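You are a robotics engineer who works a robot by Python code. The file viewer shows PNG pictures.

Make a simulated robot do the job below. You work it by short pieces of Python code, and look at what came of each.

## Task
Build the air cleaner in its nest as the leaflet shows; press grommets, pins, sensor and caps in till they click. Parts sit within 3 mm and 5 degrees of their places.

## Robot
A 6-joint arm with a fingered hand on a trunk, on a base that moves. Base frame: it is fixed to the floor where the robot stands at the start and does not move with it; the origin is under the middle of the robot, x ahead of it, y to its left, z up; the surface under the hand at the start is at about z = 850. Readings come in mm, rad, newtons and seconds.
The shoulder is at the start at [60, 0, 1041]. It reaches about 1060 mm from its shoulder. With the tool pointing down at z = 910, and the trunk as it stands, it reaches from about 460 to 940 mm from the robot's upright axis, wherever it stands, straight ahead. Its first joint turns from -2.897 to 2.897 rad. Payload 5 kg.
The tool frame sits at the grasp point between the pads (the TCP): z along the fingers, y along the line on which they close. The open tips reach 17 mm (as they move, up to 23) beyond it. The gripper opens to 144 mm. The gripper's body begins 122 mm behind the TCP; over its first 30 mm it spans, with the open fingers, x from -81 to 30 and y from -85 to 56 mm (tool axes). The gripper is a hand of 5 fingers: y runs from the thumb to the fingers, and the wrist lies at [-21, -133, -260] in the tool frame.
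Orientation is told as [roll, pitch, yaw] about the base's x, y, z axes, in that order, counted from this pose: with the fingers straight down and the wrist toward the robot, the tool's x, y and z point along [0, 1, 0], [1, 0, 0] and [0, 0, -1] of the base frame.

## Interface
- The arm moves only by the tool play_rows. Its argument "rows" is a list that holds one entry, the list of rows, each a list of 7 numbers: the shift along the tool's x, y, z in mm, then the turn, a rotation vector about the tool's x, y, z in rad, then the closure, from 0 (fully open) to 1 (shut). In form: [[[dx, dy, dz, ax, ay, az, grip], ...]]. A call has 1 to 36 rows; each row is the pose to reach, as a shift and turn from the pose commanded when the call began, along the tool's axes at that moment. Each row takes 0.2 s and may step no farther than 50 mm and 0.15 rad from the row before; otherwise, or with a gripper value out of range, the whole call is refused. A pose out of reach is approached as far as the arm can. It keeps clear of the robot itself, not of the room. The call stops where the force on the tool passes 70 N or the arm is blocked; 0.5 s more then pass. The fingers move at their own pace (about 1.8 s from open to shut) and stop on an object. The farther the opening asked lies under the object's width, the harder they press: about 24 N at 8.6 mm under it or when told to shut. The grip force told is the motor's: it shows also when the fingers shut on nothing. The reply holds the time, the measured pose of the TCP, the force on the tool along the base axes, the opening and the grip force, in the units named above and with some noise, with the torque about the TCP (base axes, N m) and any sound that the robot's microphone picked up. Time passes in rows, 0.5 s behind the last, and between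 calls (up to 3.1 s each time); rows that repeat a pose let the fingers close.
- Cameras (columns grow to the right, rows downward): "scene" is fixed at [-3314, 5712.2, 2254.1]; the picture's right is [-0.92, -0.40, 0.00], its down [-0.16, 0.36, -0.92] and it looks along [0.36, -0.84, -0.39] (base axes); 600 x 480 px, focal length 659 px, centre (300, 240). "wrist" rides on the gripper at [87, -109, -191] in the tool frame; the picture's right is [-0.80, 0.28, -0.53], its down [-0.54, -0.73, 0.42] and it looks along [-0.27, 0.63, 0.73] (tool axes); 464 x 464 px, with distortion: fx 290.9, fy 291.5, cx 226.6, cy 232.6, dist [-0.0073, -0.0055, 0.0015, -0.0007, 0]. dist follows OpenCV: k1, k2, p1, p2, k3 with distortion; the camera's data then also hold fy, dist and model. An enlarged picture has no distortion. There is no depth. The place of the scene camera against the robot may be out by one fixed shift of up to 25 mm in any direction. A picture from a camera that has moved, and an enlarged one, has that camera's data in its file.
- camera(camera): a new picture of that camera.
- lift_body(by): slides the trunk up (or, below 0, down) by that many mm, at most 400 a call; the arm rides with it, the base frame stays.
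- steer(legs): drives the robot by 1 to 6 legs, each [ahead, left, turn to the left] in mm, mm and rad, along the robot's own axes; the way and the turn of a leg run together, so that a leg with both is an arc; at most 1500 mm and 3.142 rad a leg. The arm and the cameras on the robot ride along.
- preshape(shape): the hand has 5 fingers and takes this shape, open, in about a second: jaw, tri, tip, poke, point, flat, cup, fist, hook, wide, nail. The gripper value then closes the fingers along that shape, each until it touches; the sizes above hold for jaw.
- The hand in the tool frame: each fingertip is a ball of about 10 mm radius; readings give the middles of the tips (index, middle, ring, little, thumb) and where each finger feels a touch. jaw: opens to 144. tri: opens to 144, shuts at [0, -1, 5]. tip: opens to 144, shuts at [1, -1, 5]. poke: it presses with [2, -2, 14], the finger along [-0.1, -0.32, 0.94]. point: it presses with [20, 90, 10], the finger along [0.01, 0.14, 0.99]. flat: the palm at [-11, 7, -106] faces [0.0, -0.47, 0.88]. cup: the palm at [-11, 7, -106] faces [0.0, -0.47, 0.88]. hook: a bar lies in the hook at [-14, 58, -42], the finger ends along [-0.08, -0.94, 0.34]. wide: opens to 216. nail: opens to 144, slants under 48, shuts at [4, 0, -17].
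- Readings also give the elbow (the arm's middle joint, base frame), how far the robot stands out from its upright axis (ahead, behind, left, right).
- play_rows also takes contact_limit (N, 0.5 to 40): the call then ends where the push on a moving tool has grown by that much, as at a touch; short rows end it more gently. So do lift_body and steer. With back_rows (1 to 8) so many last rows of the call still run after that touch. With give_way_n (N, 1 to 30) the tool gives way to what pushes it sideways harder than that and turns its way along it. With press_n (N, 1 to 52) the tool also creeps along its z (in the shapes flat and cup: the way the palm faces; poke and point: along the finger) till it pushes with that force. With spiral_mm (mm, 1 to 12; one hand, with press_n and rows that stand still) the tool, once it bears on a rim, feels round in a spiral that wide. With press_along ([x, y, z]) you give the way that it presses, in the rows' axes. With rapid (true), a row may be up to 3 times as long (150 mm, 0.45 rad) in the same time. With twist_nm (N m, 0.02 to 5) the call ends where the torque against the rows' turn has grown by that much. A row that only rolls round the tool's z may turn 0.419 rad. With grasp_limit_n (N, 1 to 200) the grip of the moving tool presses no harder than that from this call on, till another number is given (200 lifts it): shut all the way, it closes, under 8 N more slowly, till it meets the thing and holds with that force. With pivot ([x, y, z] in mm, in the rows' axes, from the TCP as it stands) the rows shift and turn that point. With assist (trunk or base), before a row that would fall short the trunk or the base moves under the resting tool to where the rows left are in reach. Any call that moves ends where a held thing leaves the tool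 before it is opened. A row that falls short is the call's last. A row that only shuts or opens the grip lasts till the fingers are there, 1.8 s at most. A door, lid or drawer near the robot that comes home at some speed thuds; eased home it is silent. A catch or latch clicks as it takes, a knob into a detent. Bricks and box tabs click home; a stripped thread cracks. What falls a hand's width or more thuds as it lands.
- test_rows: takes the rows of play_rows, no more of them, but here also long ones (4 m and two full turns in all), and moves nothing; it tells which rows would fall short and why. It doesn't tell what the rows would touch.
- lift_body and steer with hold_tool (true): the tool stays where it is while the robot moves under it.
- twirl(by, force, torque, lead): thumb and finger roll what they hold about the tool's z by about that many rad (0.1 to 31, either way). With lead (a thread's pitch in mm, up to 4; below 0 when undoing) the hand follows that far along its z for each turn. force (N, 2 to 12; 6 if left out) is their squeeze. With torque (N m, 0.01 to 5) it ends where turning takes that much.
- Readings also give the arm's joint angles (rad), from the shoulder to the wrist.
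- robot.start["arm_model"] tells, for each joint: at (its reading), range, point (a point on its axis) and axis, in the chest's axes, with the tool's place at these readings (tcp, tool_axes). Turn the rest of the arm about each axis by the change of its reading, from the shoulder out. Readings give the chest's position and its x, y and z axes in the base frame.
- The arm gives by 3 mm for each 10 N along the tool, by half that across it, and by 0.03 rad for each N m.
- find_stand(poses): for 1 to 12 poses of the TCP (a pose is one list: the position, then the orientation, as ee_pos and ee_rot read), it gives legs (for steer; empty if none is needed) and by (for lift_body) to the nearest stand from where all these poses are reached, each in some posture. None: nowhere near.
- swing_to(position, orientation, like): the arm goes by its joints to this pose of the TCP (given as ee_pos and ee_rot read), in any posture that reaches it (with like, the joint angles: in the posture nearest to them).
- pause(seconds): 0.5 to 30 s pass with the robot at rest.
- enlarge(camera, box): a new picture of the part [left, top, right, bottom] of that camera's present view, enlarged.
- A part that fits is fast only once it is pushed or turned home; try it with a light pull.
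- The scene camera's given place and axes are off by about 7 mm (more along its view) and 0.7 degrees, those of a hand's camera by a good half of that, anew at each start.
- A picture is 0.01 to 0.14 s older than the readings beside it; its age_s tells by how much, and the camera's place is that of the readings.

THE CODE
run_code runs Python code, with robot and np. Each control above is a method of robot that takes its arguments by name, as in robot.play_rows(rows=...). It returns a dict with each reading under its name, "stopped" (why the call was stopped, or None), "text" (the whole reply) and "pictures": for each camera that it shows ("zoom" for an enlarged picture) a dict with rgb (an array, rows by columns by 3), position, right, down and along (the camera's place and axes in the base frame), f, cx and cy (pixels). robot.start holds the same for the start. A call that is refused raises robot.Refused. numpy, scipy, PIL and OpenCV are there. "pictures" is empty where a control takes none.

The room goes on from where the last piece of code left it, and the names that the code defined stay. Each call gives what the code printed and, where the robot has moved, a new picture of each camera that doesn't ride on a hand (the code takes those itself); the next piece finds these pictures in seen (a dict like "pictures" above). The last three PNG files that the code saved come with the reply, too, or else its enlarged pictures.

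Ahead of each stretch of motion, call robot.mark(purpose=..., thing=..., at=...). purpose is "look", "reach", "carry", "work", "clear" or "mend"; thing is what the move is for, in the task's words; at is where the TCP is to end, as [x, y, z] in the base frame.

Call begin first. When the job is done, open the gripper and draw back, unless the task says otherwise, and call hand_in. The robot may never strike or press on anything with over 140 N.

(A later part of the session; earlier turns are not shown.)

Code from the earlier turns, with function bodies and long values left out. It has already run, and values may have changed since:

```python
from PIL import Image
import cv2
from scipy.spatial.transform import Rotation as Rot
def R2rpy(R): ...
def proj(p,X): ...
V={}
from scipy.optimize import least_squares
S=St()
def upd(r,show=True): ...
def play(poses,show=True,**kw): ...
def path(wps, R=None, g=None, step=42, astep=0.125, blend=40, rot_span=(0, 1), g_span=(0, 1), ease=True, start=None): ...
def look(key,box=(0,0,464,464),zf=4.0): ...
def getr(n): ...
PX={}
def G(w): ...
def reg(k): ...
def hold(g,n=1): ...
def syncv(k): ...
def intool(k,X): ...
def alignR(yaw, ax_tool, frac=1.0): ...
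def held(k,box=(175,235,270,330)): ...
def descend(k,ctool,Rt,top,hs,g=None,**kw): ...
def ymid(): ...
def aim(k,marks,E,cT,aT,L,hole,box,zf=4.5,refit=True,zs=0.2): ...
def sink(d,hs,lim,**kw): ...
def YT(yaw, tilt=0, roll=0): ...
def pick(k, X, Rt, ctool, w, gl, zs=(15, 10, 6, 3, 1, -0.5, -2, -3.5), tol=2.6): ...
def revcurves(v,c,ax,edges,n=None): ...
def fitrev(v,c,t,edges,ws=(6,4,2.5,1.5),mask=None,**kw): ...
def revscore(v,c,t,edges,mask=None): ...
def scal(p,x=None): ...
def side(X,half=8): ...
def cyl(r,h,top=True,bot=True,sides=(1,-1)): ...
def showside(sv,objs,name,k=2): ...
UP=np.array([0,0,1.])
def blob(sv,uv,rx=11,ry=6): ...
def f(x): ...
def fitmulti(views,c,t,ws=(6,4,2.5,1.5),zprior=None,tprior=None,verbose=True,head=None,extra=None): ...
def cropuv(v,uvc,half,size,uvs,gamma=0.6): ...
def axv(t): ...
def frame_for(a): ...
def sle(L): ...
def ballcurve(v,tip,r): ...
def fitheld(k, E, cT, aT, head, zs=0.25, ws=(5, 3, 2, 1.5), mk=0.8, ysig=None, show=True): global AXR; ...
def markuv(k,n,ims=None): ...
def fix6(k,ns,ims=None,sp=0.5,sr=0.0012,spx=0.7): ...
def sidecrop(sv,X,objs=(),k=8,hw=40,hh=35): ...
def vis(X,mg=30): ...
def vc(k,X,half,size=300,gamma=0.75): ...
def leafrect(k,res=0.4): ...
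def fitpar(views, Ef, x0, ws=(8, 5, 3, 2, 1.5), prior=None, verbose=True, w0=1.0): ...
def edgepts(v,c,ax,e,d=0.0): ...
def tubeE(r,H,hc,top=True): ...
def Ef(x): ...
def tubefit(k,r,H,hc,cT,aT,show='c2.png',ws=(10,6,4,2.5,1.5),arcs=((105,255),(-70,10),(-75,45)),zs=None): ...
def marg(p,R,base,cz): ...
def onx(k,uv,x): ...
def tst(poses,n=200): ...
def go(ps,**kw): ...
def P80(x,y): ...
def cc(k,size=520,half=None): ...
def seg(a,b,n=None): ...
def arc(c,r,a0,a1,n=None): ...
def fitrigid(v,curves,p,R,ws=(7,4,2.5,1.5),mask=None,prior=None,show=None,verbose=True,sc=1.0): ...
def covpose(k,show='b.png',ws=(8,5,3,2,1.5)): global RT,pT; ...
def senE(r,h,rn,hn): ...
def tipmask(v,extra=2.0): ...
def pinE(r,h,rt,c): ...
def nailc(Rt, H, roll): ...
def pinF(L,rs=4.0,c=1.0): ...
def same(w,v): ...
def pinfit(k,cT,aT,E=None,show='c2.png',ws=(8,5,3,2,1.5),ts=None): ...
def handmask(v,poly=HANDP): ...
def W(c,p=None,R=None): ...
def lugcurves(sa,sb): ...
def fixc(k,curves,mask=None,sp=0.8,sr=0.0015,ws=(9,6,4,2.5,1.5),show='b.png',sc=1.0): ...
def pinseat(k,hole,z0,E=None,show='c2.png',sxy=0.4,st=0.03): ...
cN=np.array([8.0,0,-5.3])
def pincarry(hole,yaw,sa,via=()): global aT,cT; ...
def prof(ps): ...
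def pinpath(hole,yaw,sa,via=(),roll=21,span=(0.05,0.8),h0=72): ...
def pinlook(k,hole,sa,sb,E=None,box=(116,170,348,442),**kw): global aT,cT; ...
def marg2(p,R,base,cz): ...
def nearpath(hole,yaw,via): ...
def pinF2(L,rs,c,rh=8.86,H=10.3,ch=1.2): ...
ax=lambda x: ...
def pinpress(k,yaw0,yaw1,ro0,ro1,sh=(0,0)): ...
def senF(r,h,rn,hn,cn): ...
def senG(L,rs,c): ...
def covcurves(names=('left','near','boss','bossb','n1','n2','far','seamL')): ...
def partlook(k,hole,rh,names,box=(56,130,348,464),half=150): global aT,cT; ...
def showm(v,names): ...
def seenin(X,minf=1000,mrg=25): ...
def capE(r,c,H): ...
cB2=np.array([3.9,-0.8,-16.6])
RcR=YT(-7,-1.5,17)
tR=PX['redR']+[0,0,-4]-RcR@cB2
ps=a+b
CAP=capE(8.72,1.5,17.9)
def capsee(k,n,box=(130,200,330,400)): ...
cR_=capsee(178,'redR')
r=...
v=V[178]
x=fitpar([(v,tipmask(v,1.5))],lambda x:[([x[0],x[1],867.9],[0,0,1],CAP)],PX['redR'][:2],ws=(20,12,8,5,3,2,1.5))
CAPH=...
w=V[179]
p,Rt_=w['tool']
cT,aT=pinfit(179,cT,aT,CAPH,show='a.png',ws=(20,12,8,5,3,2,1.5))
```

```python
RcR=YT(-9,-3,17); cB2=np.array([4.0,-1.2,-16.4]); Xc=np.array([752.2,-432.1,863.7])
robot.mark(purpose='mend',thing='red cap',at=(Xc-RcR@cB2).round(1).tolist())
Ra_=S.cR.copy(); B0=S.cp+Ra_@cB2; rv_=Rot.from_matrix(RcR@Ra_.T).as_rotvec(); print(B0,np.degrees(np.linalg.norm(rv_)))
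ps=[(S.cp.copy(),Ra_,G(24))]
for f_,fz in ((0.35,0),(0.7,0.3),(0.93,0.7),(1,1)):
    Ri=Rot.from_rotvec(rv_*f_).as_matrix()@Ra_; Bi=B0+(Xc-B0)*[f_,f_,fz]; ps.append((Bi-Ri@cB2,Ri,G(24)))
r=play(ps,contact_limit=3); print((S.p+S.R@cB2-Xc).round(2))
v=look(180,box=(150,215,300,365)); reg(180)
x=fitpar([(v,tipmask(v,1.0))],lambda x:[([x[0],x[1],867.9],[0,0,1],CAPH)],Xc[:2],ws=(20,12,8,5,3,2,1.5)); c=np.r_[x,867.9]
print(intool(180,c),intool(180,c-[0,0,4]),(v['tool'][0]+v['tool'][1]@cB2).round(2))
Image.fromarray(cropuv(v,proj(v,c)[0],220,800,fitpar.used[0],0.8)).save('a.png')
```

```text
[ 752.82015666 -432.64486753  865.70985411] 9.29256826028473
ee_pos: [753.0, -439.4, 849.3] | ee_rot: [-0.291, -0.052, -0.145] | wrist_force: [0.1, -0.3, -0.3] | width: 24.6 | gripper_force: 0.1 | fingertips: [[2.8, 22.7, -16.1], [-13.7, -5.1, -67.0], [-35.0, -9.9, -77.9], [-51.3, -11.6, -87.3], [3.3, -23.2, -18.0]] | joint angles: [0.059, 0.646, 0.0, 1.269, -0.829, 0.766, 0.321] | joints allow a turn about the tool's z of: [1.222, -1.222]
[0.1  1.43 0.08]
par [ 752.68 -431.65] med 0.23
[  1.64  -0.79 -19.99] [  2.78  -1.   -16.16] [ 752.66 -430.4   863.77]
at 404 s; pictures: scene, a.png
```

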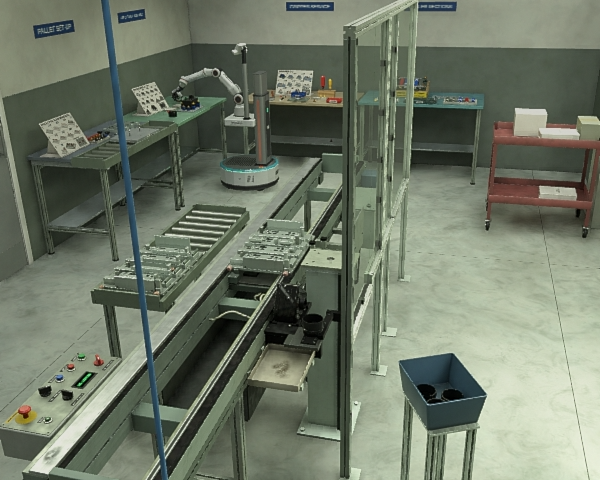

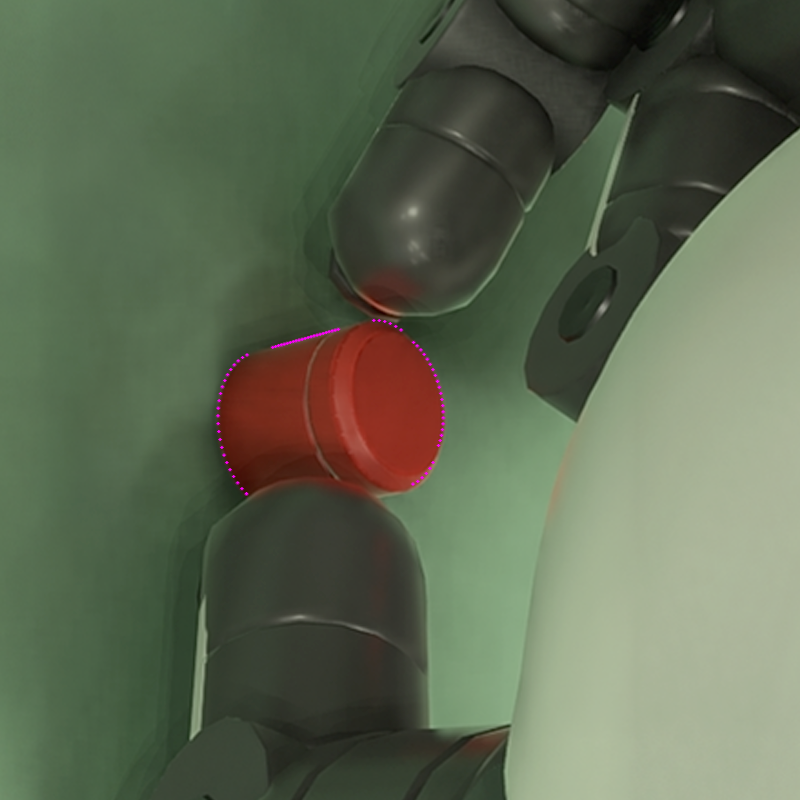

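```python
r=play(hold(1.0,1),grasp_limit_n=6)
w=held(181); p,Rt_=w['tool']; cT=Rt_.T@(c-p); aT=Rt_.T@UP; print(cT,aT)
cT,aT=pinfit(181,cT,aT,CAPH,show='a.png',ws=(14,8,5,3,2,1.5))
```

```text
ee_pos: [753.0, -439.6, 849.2] | ee_rot: [-0.291, -0.052, -0.145] | wrist_force: [0.4, -0.7, -0.6] | mean force: [-0.01, 0.19, 0.18] | width: 13.7 | gripper_force: 5.3 | fingertips: [[5.5, 15.4, -15.6], [-11.4, -5.4, -74.7], [-35.6, -9.5, -85.0], [-51.1, -11.0, -94.3], [2.9, -19.1, -18.0]] | touch: [[3.8, 7.5, -16.0], -, -, -, [3.3, -9.1, -17.2]] | joint angles: [0.059, 0.648, 0.0, 1.267, -0.827, 0.766, 0.319] | joints allow a turn about the tool's z of: [1.222, -1.222]
[  1.78471495  -0.83372186 -20.16504713] [-0.28581154  0.05087786 -0.95693428]
top [ 753.03 -431.74  868.27] tilt [-2.1 -0.8] in tool [  1.65  -0.45 -20.49] [-0.305  0.017 -0.952]
at 406 s; pictures: scene, a.png
```

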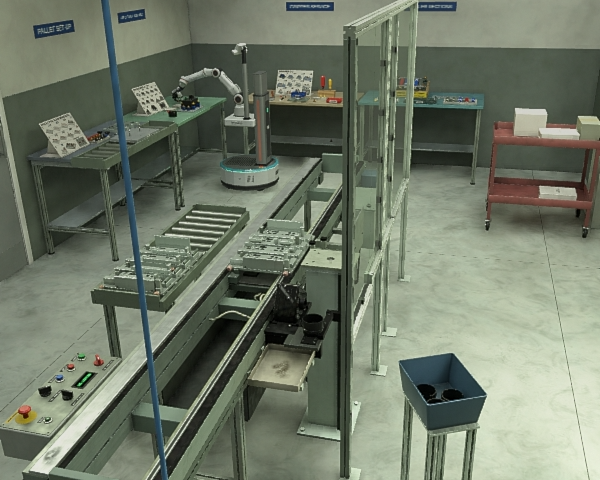

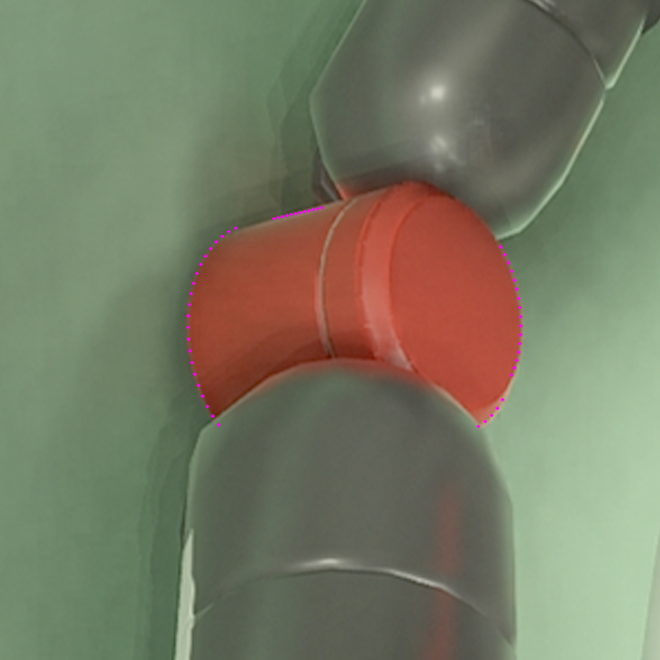

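```python
aT=0.5*(aT+Rt_.T@UP); aT/=np.linalg.norm(aT); PL=17.9; PF=CAPH
Rp_=alignR(-2,aT); print(R2rpy(Rp_))
bT=cT-PL*aT; tN=PX['n2']+[0,0,5]-Rp_@bT; syncv(181); q0=S.cp.copy()
a=[(q0+[0,0,h],S.cR,1.0) for h in (3,10,22)]
b=path([q0+[-8,8,70],[560,-270,1012],tN+[8,-8,40],tN],Rp_,1.0,start=a[-1],step=38,blend=45,rot_span=(0.1,0.8))
ps=a+b; print(np.array([p for p,_,_ in ps]).round(0)[-9:]); print(prof(ps)[[0,8,-1]])
robot.mark(purpose='carry',thing='red cap',at=(tN-[0,0,17]).round(1).tolist())
r=go(ps)
v=look(182,box=(56,130,348,464)); reg(182); ims=[]
Image.fromarray(v['rgb']).resize((800,int(800*v['rgb'].shape[0]/v['rgb'].shape[1]))).save('a.png')
w=held(183); Image.fromarray((255*(w['rgb']/255.)**0.6).astype(np.uint8)).resize((800,800),Image.BICUBIC).save('b.png')
```

```text
[-0.29987831 -0.03411106 -0.02975284]
[[ 560. -271. 1008.]
 [ 533. -248. 1012.]
 [ 505. -226. 1012.]
 [ 477. -203. 1012.]
 [ 448. -180. 1012.]
 [ 420. -158. 1012.]
 [ 397. -138.  998.]
 [ 393. -134.  979.]
 [ 391. -133.  972.]]
[[ 0.06  0.65  1.26 -0.83  0.78  0.31  0.  ]
 [-0.14  0.28  1.5  -0.9   1.    0.3   0.  ]
 [-0.75 -0.02  1.86 -1.16  1.38  0.69  0.  ]]
ee_pos: [389.1, -133.9, 970.9] | ee_rot: [-0.3, -0.035, -0.028] | wrist_force: [0.7, 0.2, 0.6] | width: 13.1 | gripper_force: 5.4 | fingertips: [[4.2, 16.3, -15.7], [-12.0, -2.5, -83.8], [-35.5, -6.1, -93.1], [-51.8, -7.8, -100.2], [4.1, -18.1, -17.2]] | touch: [[4.7, 8.6, -16.1], -, -, -, [2.4, -10.1, -16.3]] | joint angles: [-0.752, -0.024, 0.0, 1.871, -1.162, 1.377, 0.693] | joints allow a turn about the tool's z of: [1.396, -2.618]
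20 rows; off [-2.2 -1.  -1.2]
at 411 s; pictures: scene, a.png, b.png
```

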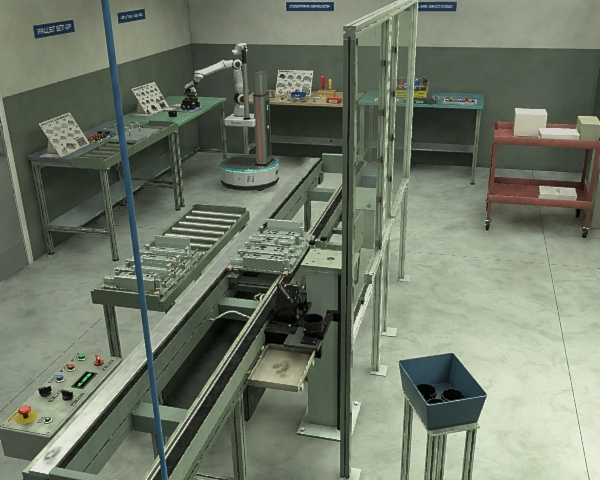

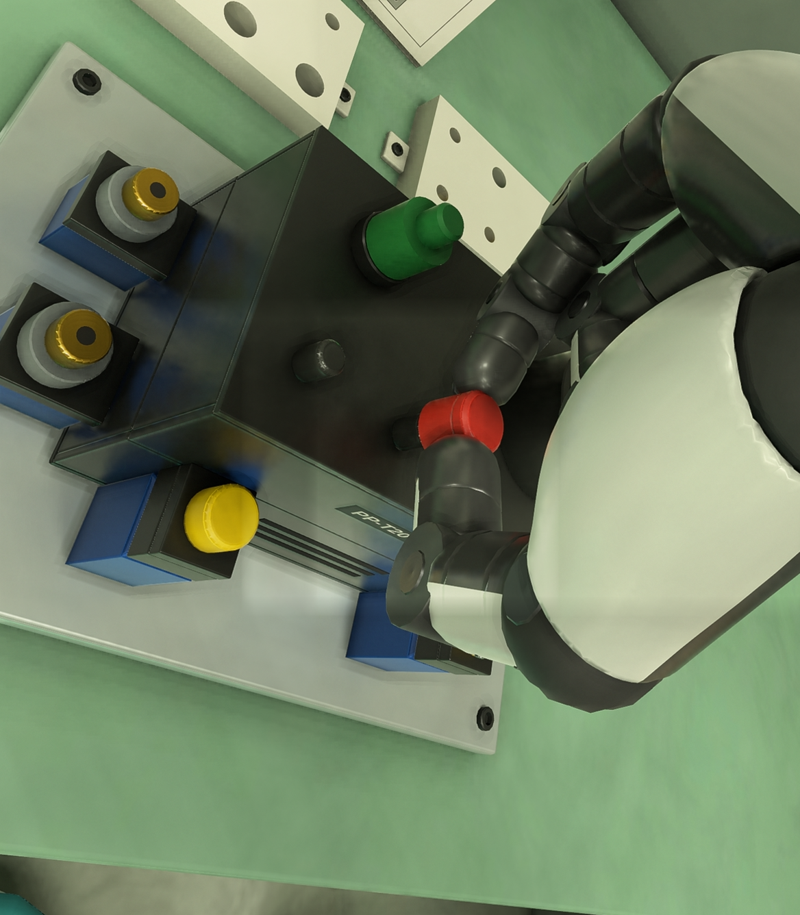

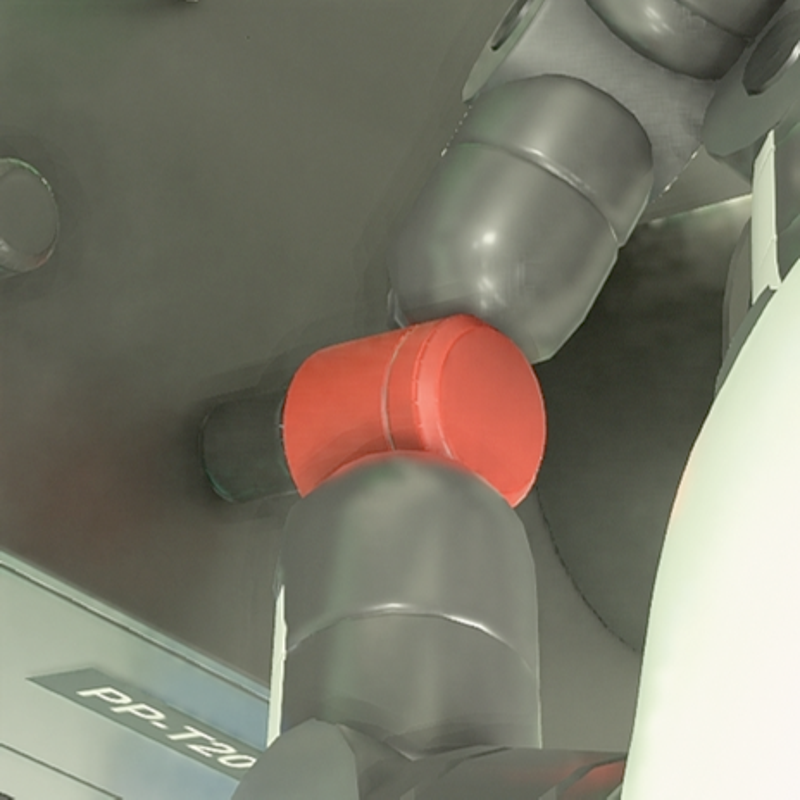

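```python
ims=[]; fix6(182,['t2','t3','SF','SN','bFL','bNR'],ims,sp=1.0)
v=V[182]; w=same(V[183],v); print(v['tool'][0],S.p,S.cp)
NIP=[('C',4.8,-12,-75,75,24),('L',4.8,-4,-10,-1),('L',4.8,-4,-10,1)]
NIPT=NIP+[('C',3.8,0,130,230,12)]
def nipfit(v,n,E_=NIP,free_r=True):
    def Ef(x): return [([x[0],x[1],PX[n][2]],[0,0,1],[(e[0],e[1]+x[2],*e[2:]) for e in E_])]
    g=dict(v); g['rgb']=np.clip(v['rgb'].astype(float)*3,0,255).astype(np.uint8)
    for kk in list(g):
        if kk not in ('rgb','position','right','down','along','f','cx','cy','tool','tips','ee','raw'): print('key',kk)
    x=fitpar([(g,tipmask(v,1))],Ef,[PX[n][0],PX[n][1],0],ws=(6,4,3,2,1.5),prior=lambda y:[y[2]/0.15],verbose=False); print(n,(x[:2]-PX[n][:2]).round(2),'r',4.8+x[2].round(2)); return x,g
x2,g=nipfit(w,'n2'); u2=fitpar.used[0]
x1,g1=nipfit(v,'n1',NIPT); u1=fitpar.used[0]
cT1,aT1=pinfit(183,cT,aT,CAPH,show=None,ws=(10,6,4,2,1.5)); uc=fitpar.used[0]
p,Rt_=w['tool']; print('bottom from nipple',(p+Rt_@(cT1-PL*aT1)-PX['n2']).round(2))
Image.fromarray(np.hstack([cropuv(w,proj(w,PX['n2'])[0],130,600,np.vstack([u2,uc]),0.5),cropuv(v,proj(v,PX['n1']-[0,0,6])[0],70,600,u1,0.5)])).save('a.png')
Image.fromarray(np.hstack(ims)).save('b.png')
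```

```text
fix [-0.    0.18  0.  ] [0.0003 0.0008 0.0006] px [[-0.7, -0.1], [-0.3, -0.2], [-0.1, 0.0], [0.6, -0.0], [0.2, 0.1], [-0.1, 0.3]]
[ 389.69519802 -133.76131737  970.81636049] [ 389.1 -133.9  970.9] [ 391.3432839  -132.91395333  972.07572081]
n2 [ 0.14 -0.67] r 4.77
key G
n1 [ 0.4  -0.49] r 4.96
top [ 388.66 -126.13  989.9 ] tilt [-0.5 -2.9] in tool [  1.61  -0.58 -20.5 ] [-0.344  0.028 -0.939]
bottom from nipple [-1.66  0.03  3.78]
at 411 s; pictures: a.png, b.png
```

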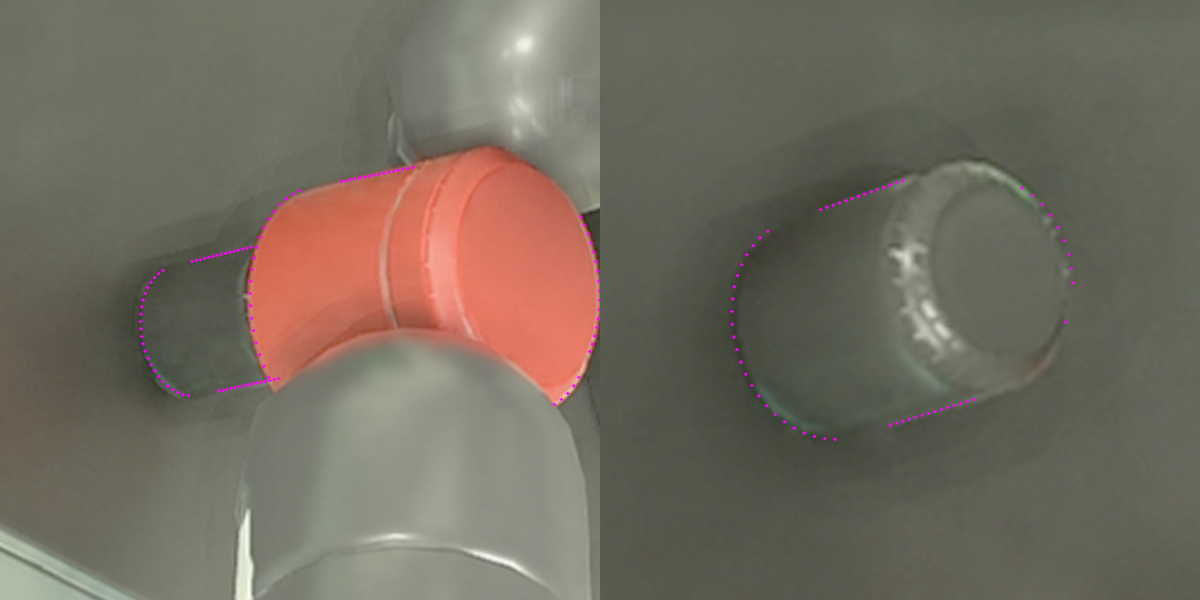

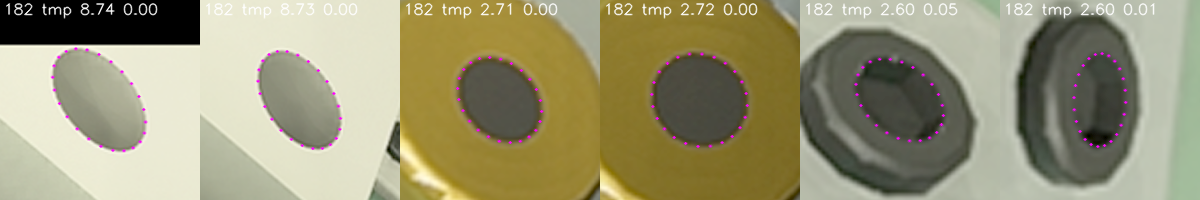

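```python
A_=V[181]['rgb'].astype(float); B_=V[183]['rgb'].astype(float)
def redness(im): return np.clip((im[...,0]-im[...,1])/(im[...,0]+im[...,1]+10)*2,0,1)
ov=np.dstack([redness(A_),redness(B_),redness(B_)])*255
Image.fromarray(np.hstack([cv2.resize(z[150:330,140:340].astype(np.uint8),None,fx=2.6,fy=2.6,interpolation=cv2.INTER_CUBIC) for z in (255*(A_/255)**.7,255*(B_/255)**.7,ov)])).save('a.png')
ims=[]; 
for n in ('n1','n2'):
    o=[x for x in seenin(PX[n],mrg=60) if x[0]>=128]; print(n,[(x[0],float(x[1])) for x in o])
```

```text
n1 [(135, 4.13), (137, 4.15), (138, 4.19), (140, 4.22), (142, 4.23), (144, 4.27), (146, 4.28), (150, 4.68), (152, 4.76), (154, 4.79), (157, 3.47), (159, 3.51), (161, 3.52), (163, 3.53), (170, 5.25), (172, 5.53), (174, 5.79), (176, 5.84), (182, 5.38)]
n2 [(135, 3.86), (137, 3.88), (138, 3.91), (140, 3.94), (142, 3.94), (144, 3.97), (146, 3.96), (150, 5.03), (152, 5.13), (154, 5.2), (157, 3.83), (159, 3.89), (161, 3.9), (163, 3.93), (170, 4.83), (172, 5.04), (174, 5.23), (176, 5.27), (182, 4.89), (183, 5.97)]
at 411 s; pictures: a.png
```

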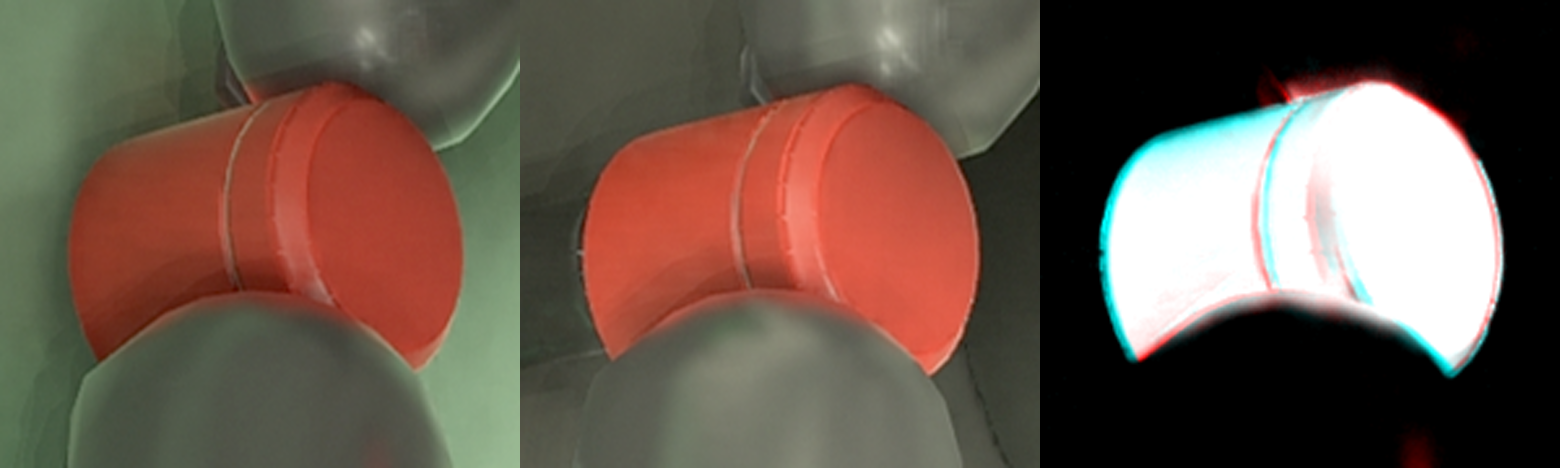

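```python
from scipy.ndimage import map_coordinates, gaussian_filter1d
def prof_search(img,uv,nr,w,kind):
    t=np.arange(-w-4,w+4.01,0.25); tg=np.c_[nr[:,1],-nr[:,0]]; P_=0
    for o_ in (-2,-1,0,1,2):
        q=uv[:,None]+nr[:,None]*t[None,:,None]+tg[:,None]*o_-0.5; P_=P_+map_coordinates(img,[q[...,1],q[...,0]],order=1,mode='nearest')/5
    D=-gaussian_filter1d(P_,4,axis=1,order=2)*16 if kind=='ridge' else np.abs(gaussian_filter1d(P_,3,axis=1,order=1))*4
    D=np.where(np.abs(t)<=w,D,-1e9); i=D.argmax(1); return uv+nr*t[i][:,None],D.max(1)
CG=dict(hs=-4.0,rs=8.72,rt=7.22)
def capfit(k,cT,aT,ws=(8,5,3,2,1.5),cal=False,show=None,sd=0.15,mask=True):
    w=V[k]; p,Rt_=w['tool']; c0=p+Rt_@cT; a0=Rt_@aT; d=(c0-w['position'])/np.linalg.norm(c0-w['position']); im=w['rgb'].astype(float); m=tipmask(w,0.8)
    red=im[...,0]-im[...,1]; gr=im[...,1]; lum=im.mean(2)
    def parts(x):
        c=x[:3]; a=np.r_[x[3:5],1] if not cal else UP*1.0; a=a/np.linalg.norm(a); hs,rt=(x[3],x[4]) if cal else (CG['hs'],CG['rt'])
        return c,a,[(e,red,'edge',3) for e in CAPH]+[(('C',8.72,hs,-75,75,30),gr,'ridge',0.6),(('C',rt,0,-80,80,24),lum,'edge',0.8)]
    def pts(x,dd=0):
        c,a,L=parts(x); return [proj(w,edgepts(w,c,a,e,dd)) for e,_,_,_ in L]
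    x=np.r_[c0,(CG['hs'],CG['rt']) if cal else a0[:2]/a0[2]]
    for wd in ws:
        U=pts(x); U2=pts(x,0.01); D=[]
        for (e,img,kind,th),uv,u2 in zip(parts(x)[2],U,U2):
            tg=u2-uv; nr=np.c_[-tg[:,1],tg[:,0]]; nr/=np.linalg.norm(nr,axis=1)[:,None]
            E_,M=prof_search(img,uv,nr,min(wd,4) if th<1 else wd,kind); D.append((E_,nr,(M>th)&~m(uv)))
        def f(y):
            e=np.concatenate([((u-E_)*nr).sum(1)[ok] for u,(E_,nr,ok) in zip(pts(y),D)])
            return np.r_[e/np.sqrt(np.sqrt(1+(e/0.6)**2)),(y[:3]-c0)@d/sd]
        s=least_squares(f,x); x=s.x
    capfit.used=np.vstack([u[dd[2]] for u,dd in zip(pts(x),D)]); c,a,_=parts(x)
    if show: Image.fromarray(cropuv(w,proj(w,c-8*a)[0],110*w['f']/1420,600,capfit.used,0.7)).save(show)
    print(k,'top',c.round(2),'cal' if cal else 'tilt',x[3:].round(2) if cal else np.degrees(np.arcsin(a[:2])).round(1),'in tool',(Rt_.T@(c-p)).round(2),(Rt_.T@a).round(3),'bottom in tool',(Rt_.T@(c-17.9*a-p)).round(2),'med',np.median(np.abs(s.fun)).round(2))
    return (x[3:] if cal else (Rt_.T@(c-p),Rt_.T@a))
cT180=np.array([1.64,-0.79,-19.99])
CG['hs']=-4.6
print(capfit(180,cT180,V[180]['tool'][1].T@UP,cal=True,show='a.png'))
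print(capfit(181,cT,V[181]['tool'][1].T@UP,cal=True,show='b.png'))
```

```text
180 top [ 752.52 -431.71  867.92] cal [-5.41  7.75] in tool [  1.55  -0.94 -19.99] [-0.286  0.051 -0.957] bottom in tool [ 6.67 -1.86 -2.86] med 0.25
[-5.41112563  7.7540606 ]
181 top [ 753.31 -431.54  868.35] cal [-5.17  7.47] in tool [  1.85  -0.21 -20.62] [-0.286  0.051 -0.957] bottom in tool [ 6.97 -1.12 -3.49] med 0.25
[-5.17081249  7.46968797]
at 411 s; pictures: a.png, b.png
```

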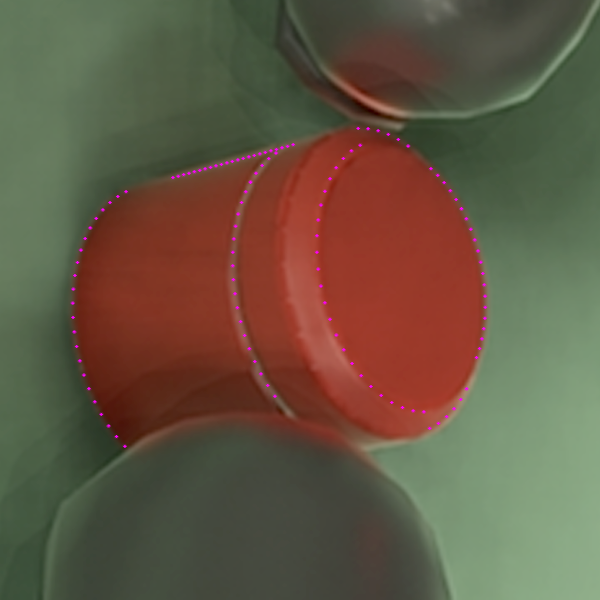

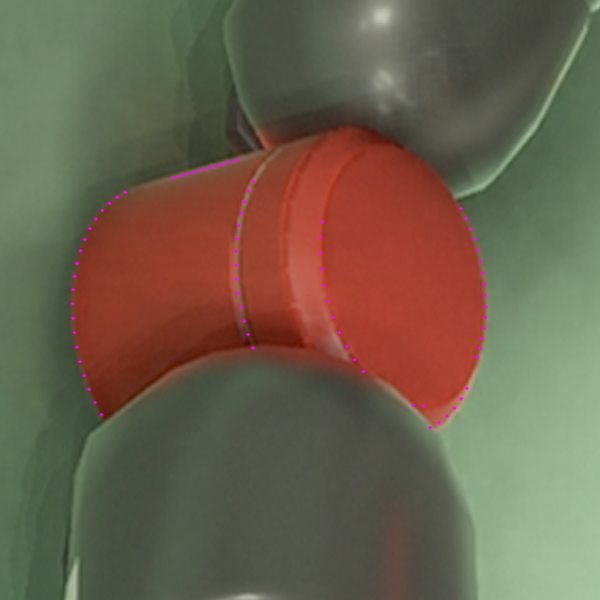

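```python
CG.update(hs=-5.38,rt=7.7)
capfit(181,cT,aT); cT1,aT1=capfit(183,cT,aT,show='b.png')
p,Rt_=V[183]['tool']; print('bottom from PX n2',(p+Rt_@(cT1-PL*aT1)-PX['n2']).round(2))
def bright(v):
    g={k:x for k,x in v.items() if k!='G'}; g['rgb']=np.clip(v['rgb'].astype(float)*3,0,255).astype(np.uint8); return g
ims=[]
for n in ('n1','n2'):
    for k in (135,146,150,154,157,163,170,176,182):
        v=V[k]; uv=proj(v,PX[n]-[0,0,6])[0]; s=v['f']/np.linalg.norm(PX[n]-v['position'])
        pts_=np.vstack([edgepts(v,PX[n],UP*1.0,e) for e in NIPT])
        ims.append(cropuv(v,uv,12*s,170,proj(v,pts_)[::2],0.45))
Image.fromarray(np.vstack([np.hstack(ims[:9]),np.hstack(ims[9:])])).save('a.png')
```

```text
181 top [ 753.17 -431.68  868.38] tilt [-0.4 -1. ] in tool [  1.69  -0.32 -20.61] [-0.303  0.046 -0.952] bottom in tool [ 7.11 -1.14 -3.58] med 0.2
183 top [ 388.72 -125.81  989.64] tilt [-1.6 -0. ] in tool [  1.99  -0.53 -20.36] [-0.297  0.008 -0.955] bottom in tool [ 7.3  -0.68 -3.26] med 0.25
bottom from PX n2 [-1.26 -0.55  3.51]
at 411 s; pictures: b.png, a.png
```

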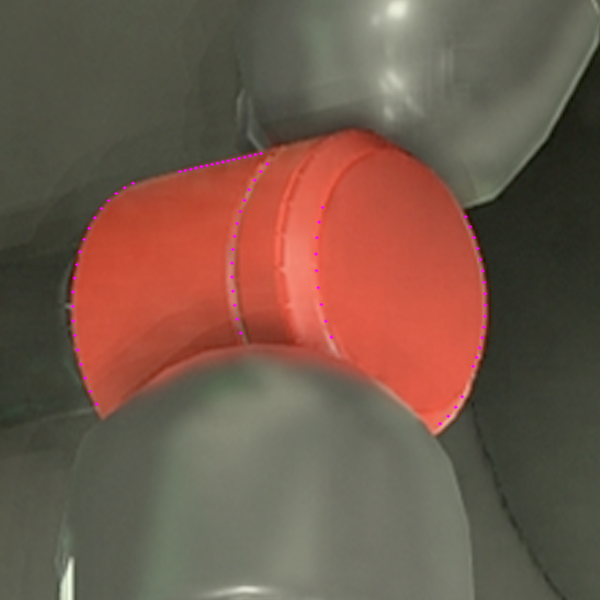

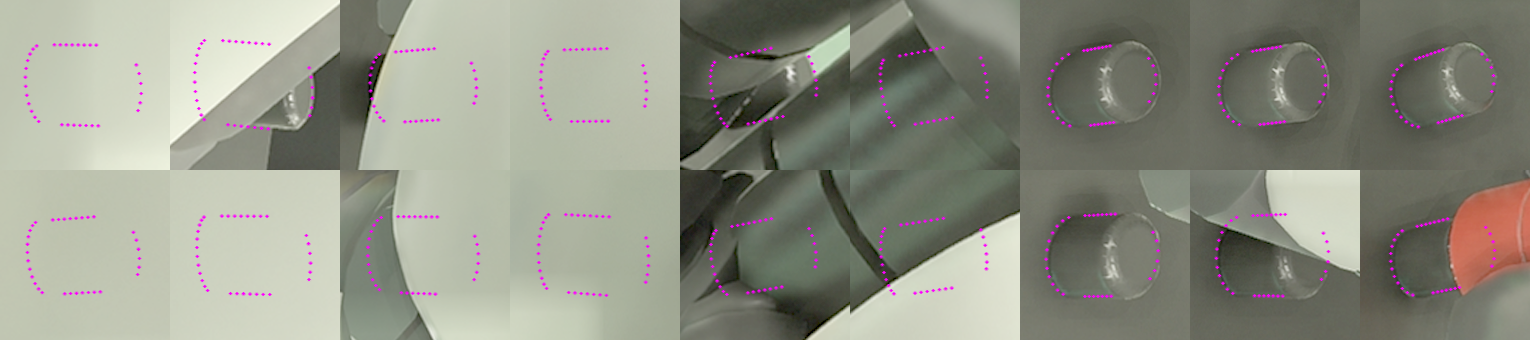

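```python
PX['n2']=PX['n2']+[0.08,-0.4,0]; PX['n1']=PX['n1']+[0.3,-0.35,0]; cT,aT=cT1,aT1
robot.mark(purpose='carry',thing='red cap',at=(S.p+[1.45,0.1,-15.5]).round(1).tolist())
pm=S.p.copy()
r=sink(np.array([-1.45,-0.1,0]),(0.5,1.3,2.2,3.2,4.3,5.5,7,8.5,10,11.5,13,14.3,15.5,16.5),3); print(S.p-pm)
def caplook(k,n,marks):
    global cT,aT
    v=look(k,box=(56,130,348,464)); reg(k); fix6(k,marks,None,sp=1.0); w=same(held(k+1),v)
    cT,aT=capfit(k+1,cT,aT); p,Rt_=w['tool']; d=p+Rt_@(cT-PL*aT)-PX[n]; print('bottom from nipple top',d.round(2))
    Image.fromarray(cropuv(w,proj(w,p+Rt_@(cT-12*aT))[0],150,800,capfit.used,0.55)).save('a.png'); return d
d=caplook(184,'n2',['t3','SF','SN','bFL','bNR'])
```

```text
ee_pos: [391.5, -132.9, 956.3] | ee_rot: [-0.3, -0.035, -0.028] | wrist_force: [-0.1, 0.0, 1.5] | width: 13.2 | gripper_force: 6.0 | fingertips: [[4.2, 16.3, -15.7], [-12.0, -2.5, -83.8], [-35.5, -6.1, -93.1], [-51.8, -7.8, -100.2], [4.1, -18.1, -17.2]] | touch: [[3.4, 8.1, -16.1], -, -, -, [2.6, -10.3, -16.8]] | joint angles: [-0.749, -0.014, 0.0, 1.895, -1.161, 1.344, 0.73] | joints allow a turn about the tool's z of: [1.571, -2.618] | stopped in row 14: the force on the tool changed by as much as was asked; the commanded pose now lies on the row's line, as far along as the tool got
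sank [ -1.29  -0.09 -15.78]
[  2.4   1.  -14.6]
fix [-0.16 -0.18 -0.09] [ 0.0003  0.0004 -0.0002] px [[-0.3, -0.2], [-0.2, -0.1], [0.4, -0.0], [0.1, 0.1], [-0.2, 0.3]]
185 top [ 390.59 -126.14  975.56] tilt [-2.4 -0.6] in tool [  1.66  -0.53 -20.62] [-0.307 -0.006 -0.952] bottom in tool [ 7.16 -0.42 -3.58] med 0.4
bottom from nipple top [  0.78  -0.29 -10.56]
at 414 s; pictures: scene, a.png
```

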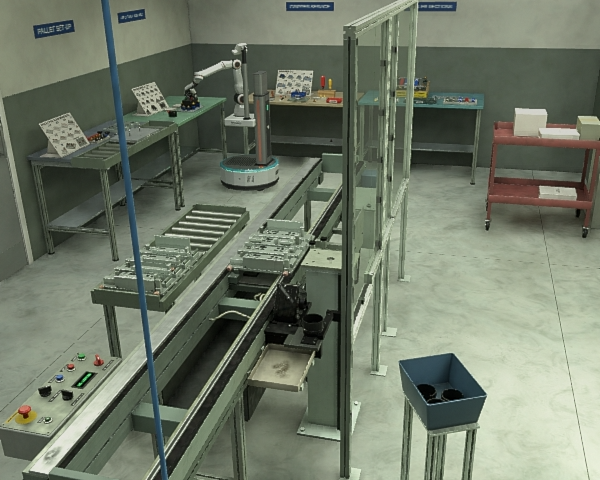

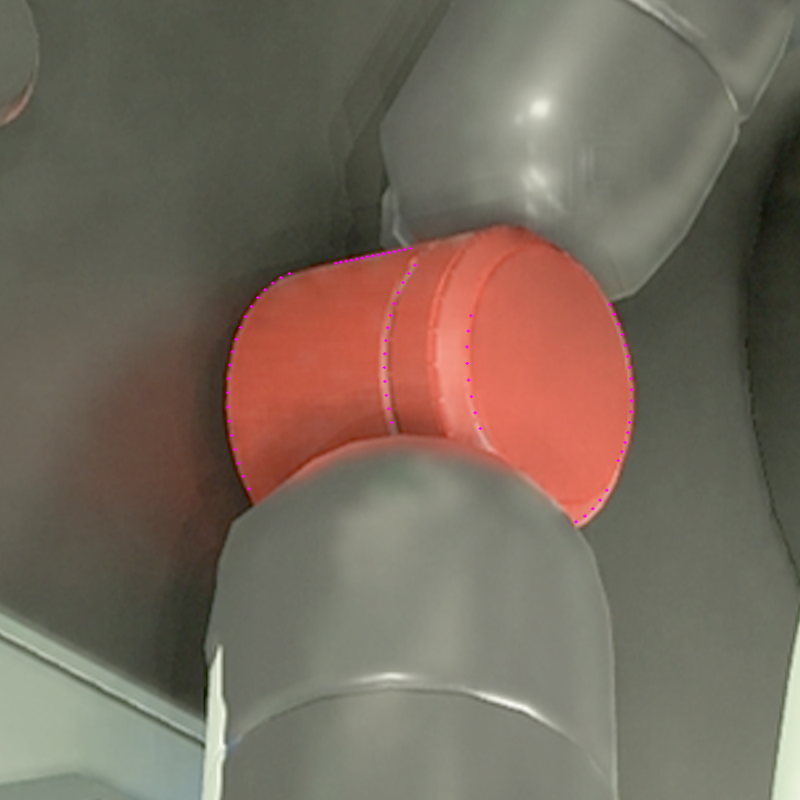

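```python
robot.mark(purpose='work',thing='red cap',at=(S.p+[0,0,-1.5]).round(1).tolist())
q0=S.cp.copy()
r=play([(q0+[-0.3,0,-h],S.cR,1.0) for h in (0.3,1,2,3,4,5,6)],contact_limit=14,grasp_limit_n=14)
d=caplook(186,'n2',['t3','SF','SN','bFL','bNR'])
```

```text
ee_pos: [390.7, -134.2, 954.6] | ee_rot: [-0.298, -0.037, -0.026] | wrist_force: [-0.1, 0.0, 7.7] | width: 12.6 | gripper_force: 13.5 | fingertips: [[4.9, 15.3, -16.1], [-12.0, -2.5, -83.8], [-35.5, -5.0, -93.4], [-51.8, -7.1, -100.6], [2.7, -16.6, -18.6]] | touch: [[3.7, 9.3, -16.5], -, -, -, [2.4, -8.0, -17.4]] | joint angles: [-0.75, -0.012, 0.0, 1.902, -1.162, 1.335, 0.74] | joints allow a turn about the tool's z of: [1.571, -2.618]
fix [ 0.09  0.7  -0.29] [-0.0014  0.0004  0.0005] px [[-0.3, 0.3], [-0.4, -0.0], [-0.3, -0.1], [0.4, 0.1], [0.8, -0.2]]
187 top [ 390.47 -126.88  974.8 ] tilt [-5.8  0. ] in tool [  0.41  -0.41 -21.42] [-0.297 -0.064 -0.953] bottom in tool [ 5.73  0.73 -4.36] med 0.65
bottom from nipple top [  1.72  -1.24 -11.25]
at 416 s; pictures: scene, a.png
```

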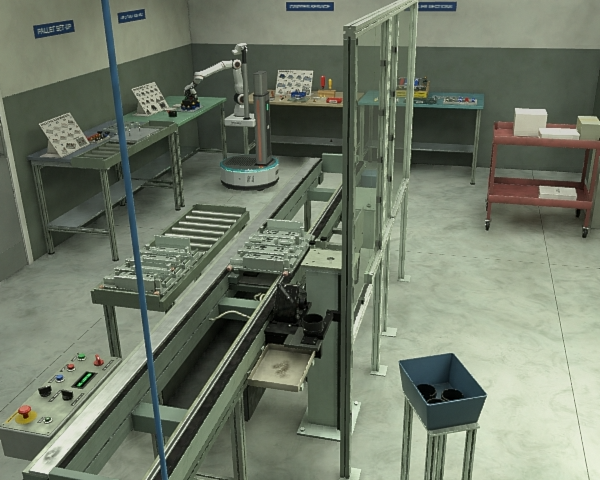

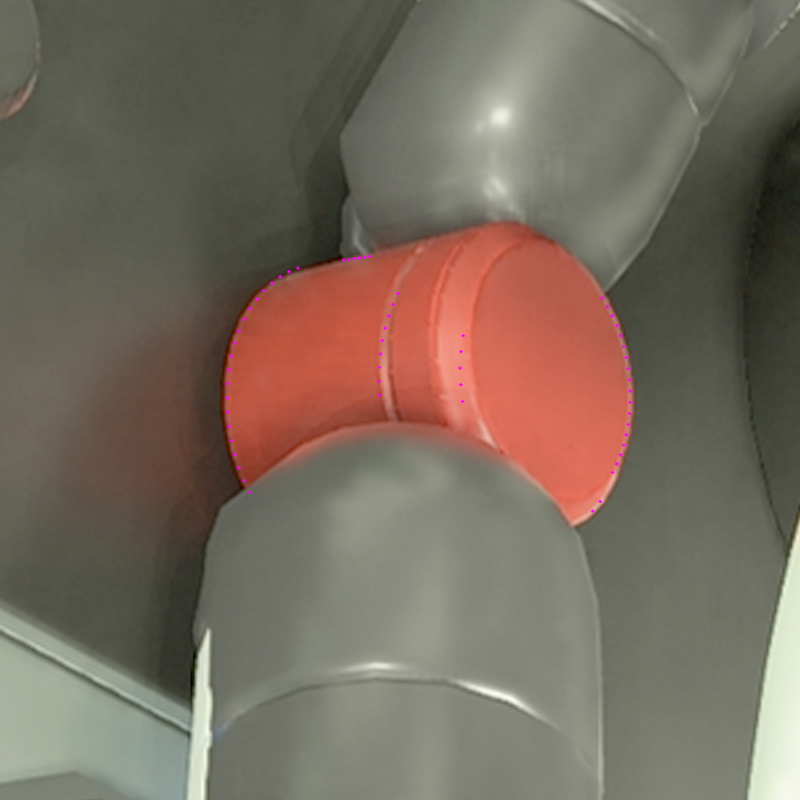

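```python
print([ (i,l.get('heard')) for i,l in enumerate(S.log[-8:])], cN)
capTop=np.array([PX['n2'][0],PX['n2'][1],975.3]); syncv(186); Rq=S.cR.copy(); q0=S.cp.copy()
tP=capTop-Rq@cN; print(q0,tP)
robot.mark(purpose='work',thing='red cap',at=(tP-[0,0,1]).round(1).tolist())
off=np.array([0,0,2.3])  # the arm is loaded: its aim lies that much lower
ps=[(q0+[0,0,2.3],Rq,G(24)),(q0+[0,0,12],Rq,G(24)),(tP+off+[0,0,4],Rq,G(24)),(tP+off+[0,0,4.5],Rq,G(12)),(tP+off+[0,0,4.5],Rq,1.0)]
r=play(ps,grasp_limit_n=14); print((S.p-tP).round(2))
v=look(188,box=(56,130,348,464)); reg(188); fix6(188,['t3','SF','SN','bFL','bNR'],None,sp=1.0); w=same(held(189,box=(160,235,270,345)),v)
p,Rt_=w['tool']; cT2,aT2=capfit(189,Rt_.T@(capTop-p),Rt_.T@UP,sd=0.6); print((p+Rt_@cN-capTop).round(2))
Image.fromarray(cropuv(w,proj(w,capTop)[0],170,800,np.vstack([capfit.used,proj(w,p+Rt_@cN)]),0.55)).save('a.png')
```

```text
[(0, None), (1, None), (2, None), (3, None), (4, None), (5, None), (6, None), (7, None)] [ 8.   0.  -5.3]
[ 391.45829596 -133.63511474  954.48939324] [ 390.41047661 -134.86462338  972.60431776]
ee_pos: [390.3, -134.7, 975.3] | ee_rot: [-0.299, -0.034, -0.027] | wrist_force: [0.2, -0.5, 0.3] | width: 0.0 | gripper_force: 13.8 | fingertips: [[4.7, 7.1, -16.0], [-12.0, -5.8, -67.6], [-36.1, -9.7, -79.2], [-51.8, -12.0, -89.2], [3.3, -10.2, -18.2]] | joint angles: [-0.749, -0.028, 0.0, 1.864, -1.162, 1.384, 0.681] | joints allow a turn about the tool's z of: [1.396, -2.618]
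[-0.11  0.16  2.7 ]
fix [-0.27 -0.04 -0.39] [-0.      0.0004 -0.0009] px [[-0.2, -0.1], [-0.2, -0.1], [0.2, -0.2], [0.3, 0.4], [-0.1, 0.4]]
189 top [ 389.97 -121.81  971.6 ] tilt [ 39.3 -21.4] in tool [13.71 -0.97 -0.3 ] [-0.527  0.667 -0.527] bottom in tool [ 23.14 -12.91   9.13] med 0.54
[ 0.05 -0.14  2.79]
at 419 s; pictures: scene, a.png
```

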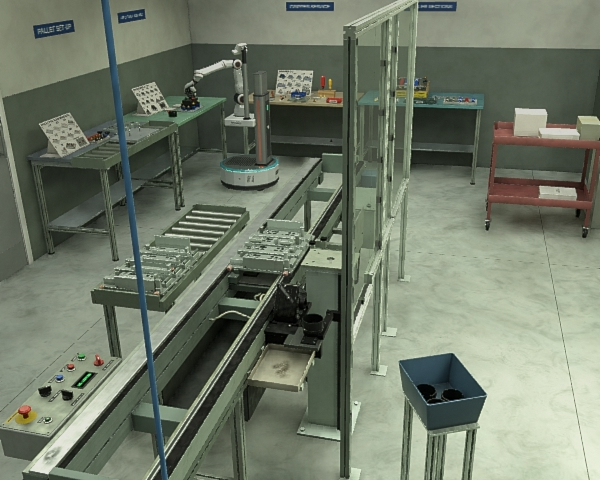

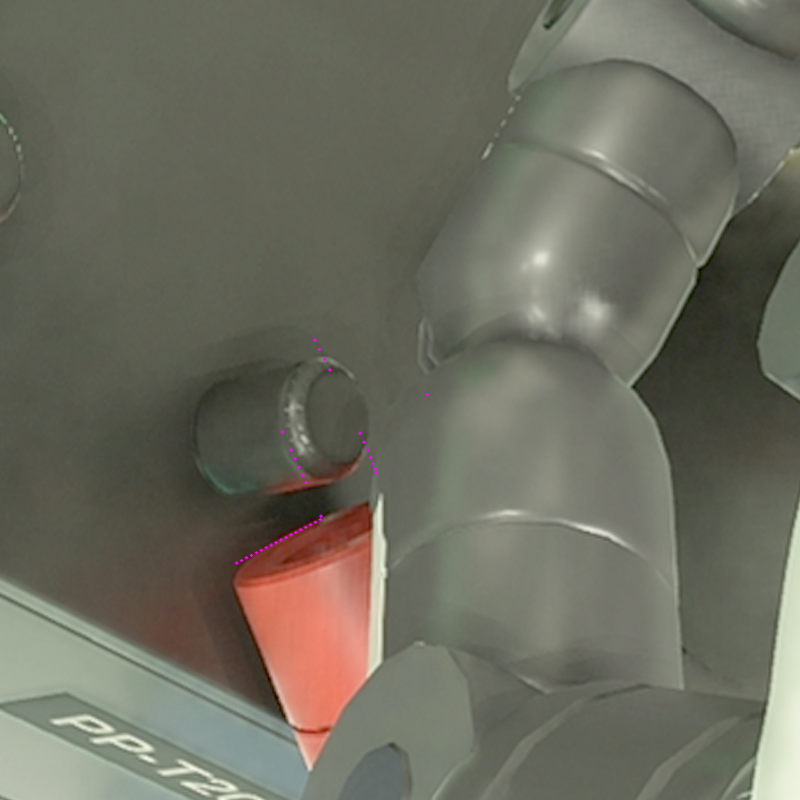

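```python
v=V[188]
Image.fromarray((255*(v['rgb'][450:1150,250:950]/255.)**0.6).astype(np.uint8)).resize((1000,1000),Image.BICUBIC).save('a.png')
w=same(held(190,box=(160,280,240,360)),v)
Image.fromarray((255*(w['rgb']/255.)**0.7).astype(np.uint8)).resize((928,928),Image.BICUBIC).save('b.png')
print(S.r['text'])
```

```text
time_s: 418.6
ee_pos: [390.3, -134.7, 975.3]
ee_rot: [-0.299, -0.034, -0.027]
wrist_force: [0.2, -0.5, 0.3]
ft_torque: [0.02, 0.01, -0.02]
width: 0.0
gripper_force: 13.8
shape: nail
fingertips: [[4.7, 7.1, -16.0], [-12.0, -5.8, -67.6], [-36.1, -9.7, -79.2], [-51.8, -12.0, -89.2], [3.3, -10.2, -18.2]]
joint angles: [-0.749, -0.028, 0.0, 1.864, -1.162, 1.384, 0.681]
elbow: [-7.4, -389.8, 1295.0]
joints allow a turn about the tool's z of: [1.396, -2.618]
trunk travel left (down, up): [-351.0, 239.0]
robot x, y, heading: [-86.1, -419.9, 0.131]
stands out: [583.0, 319.0, 402.0, 319.0]
chest position: [-87.0, -418.2, 941.6]
chest axes: [[0.9915, 0.1299, -0.0005], [-0.1299, 0.9915, -0.0011], [0.0003, 0.0011, 1.0]]
at 419 s; pictures: a.png, b.png
```

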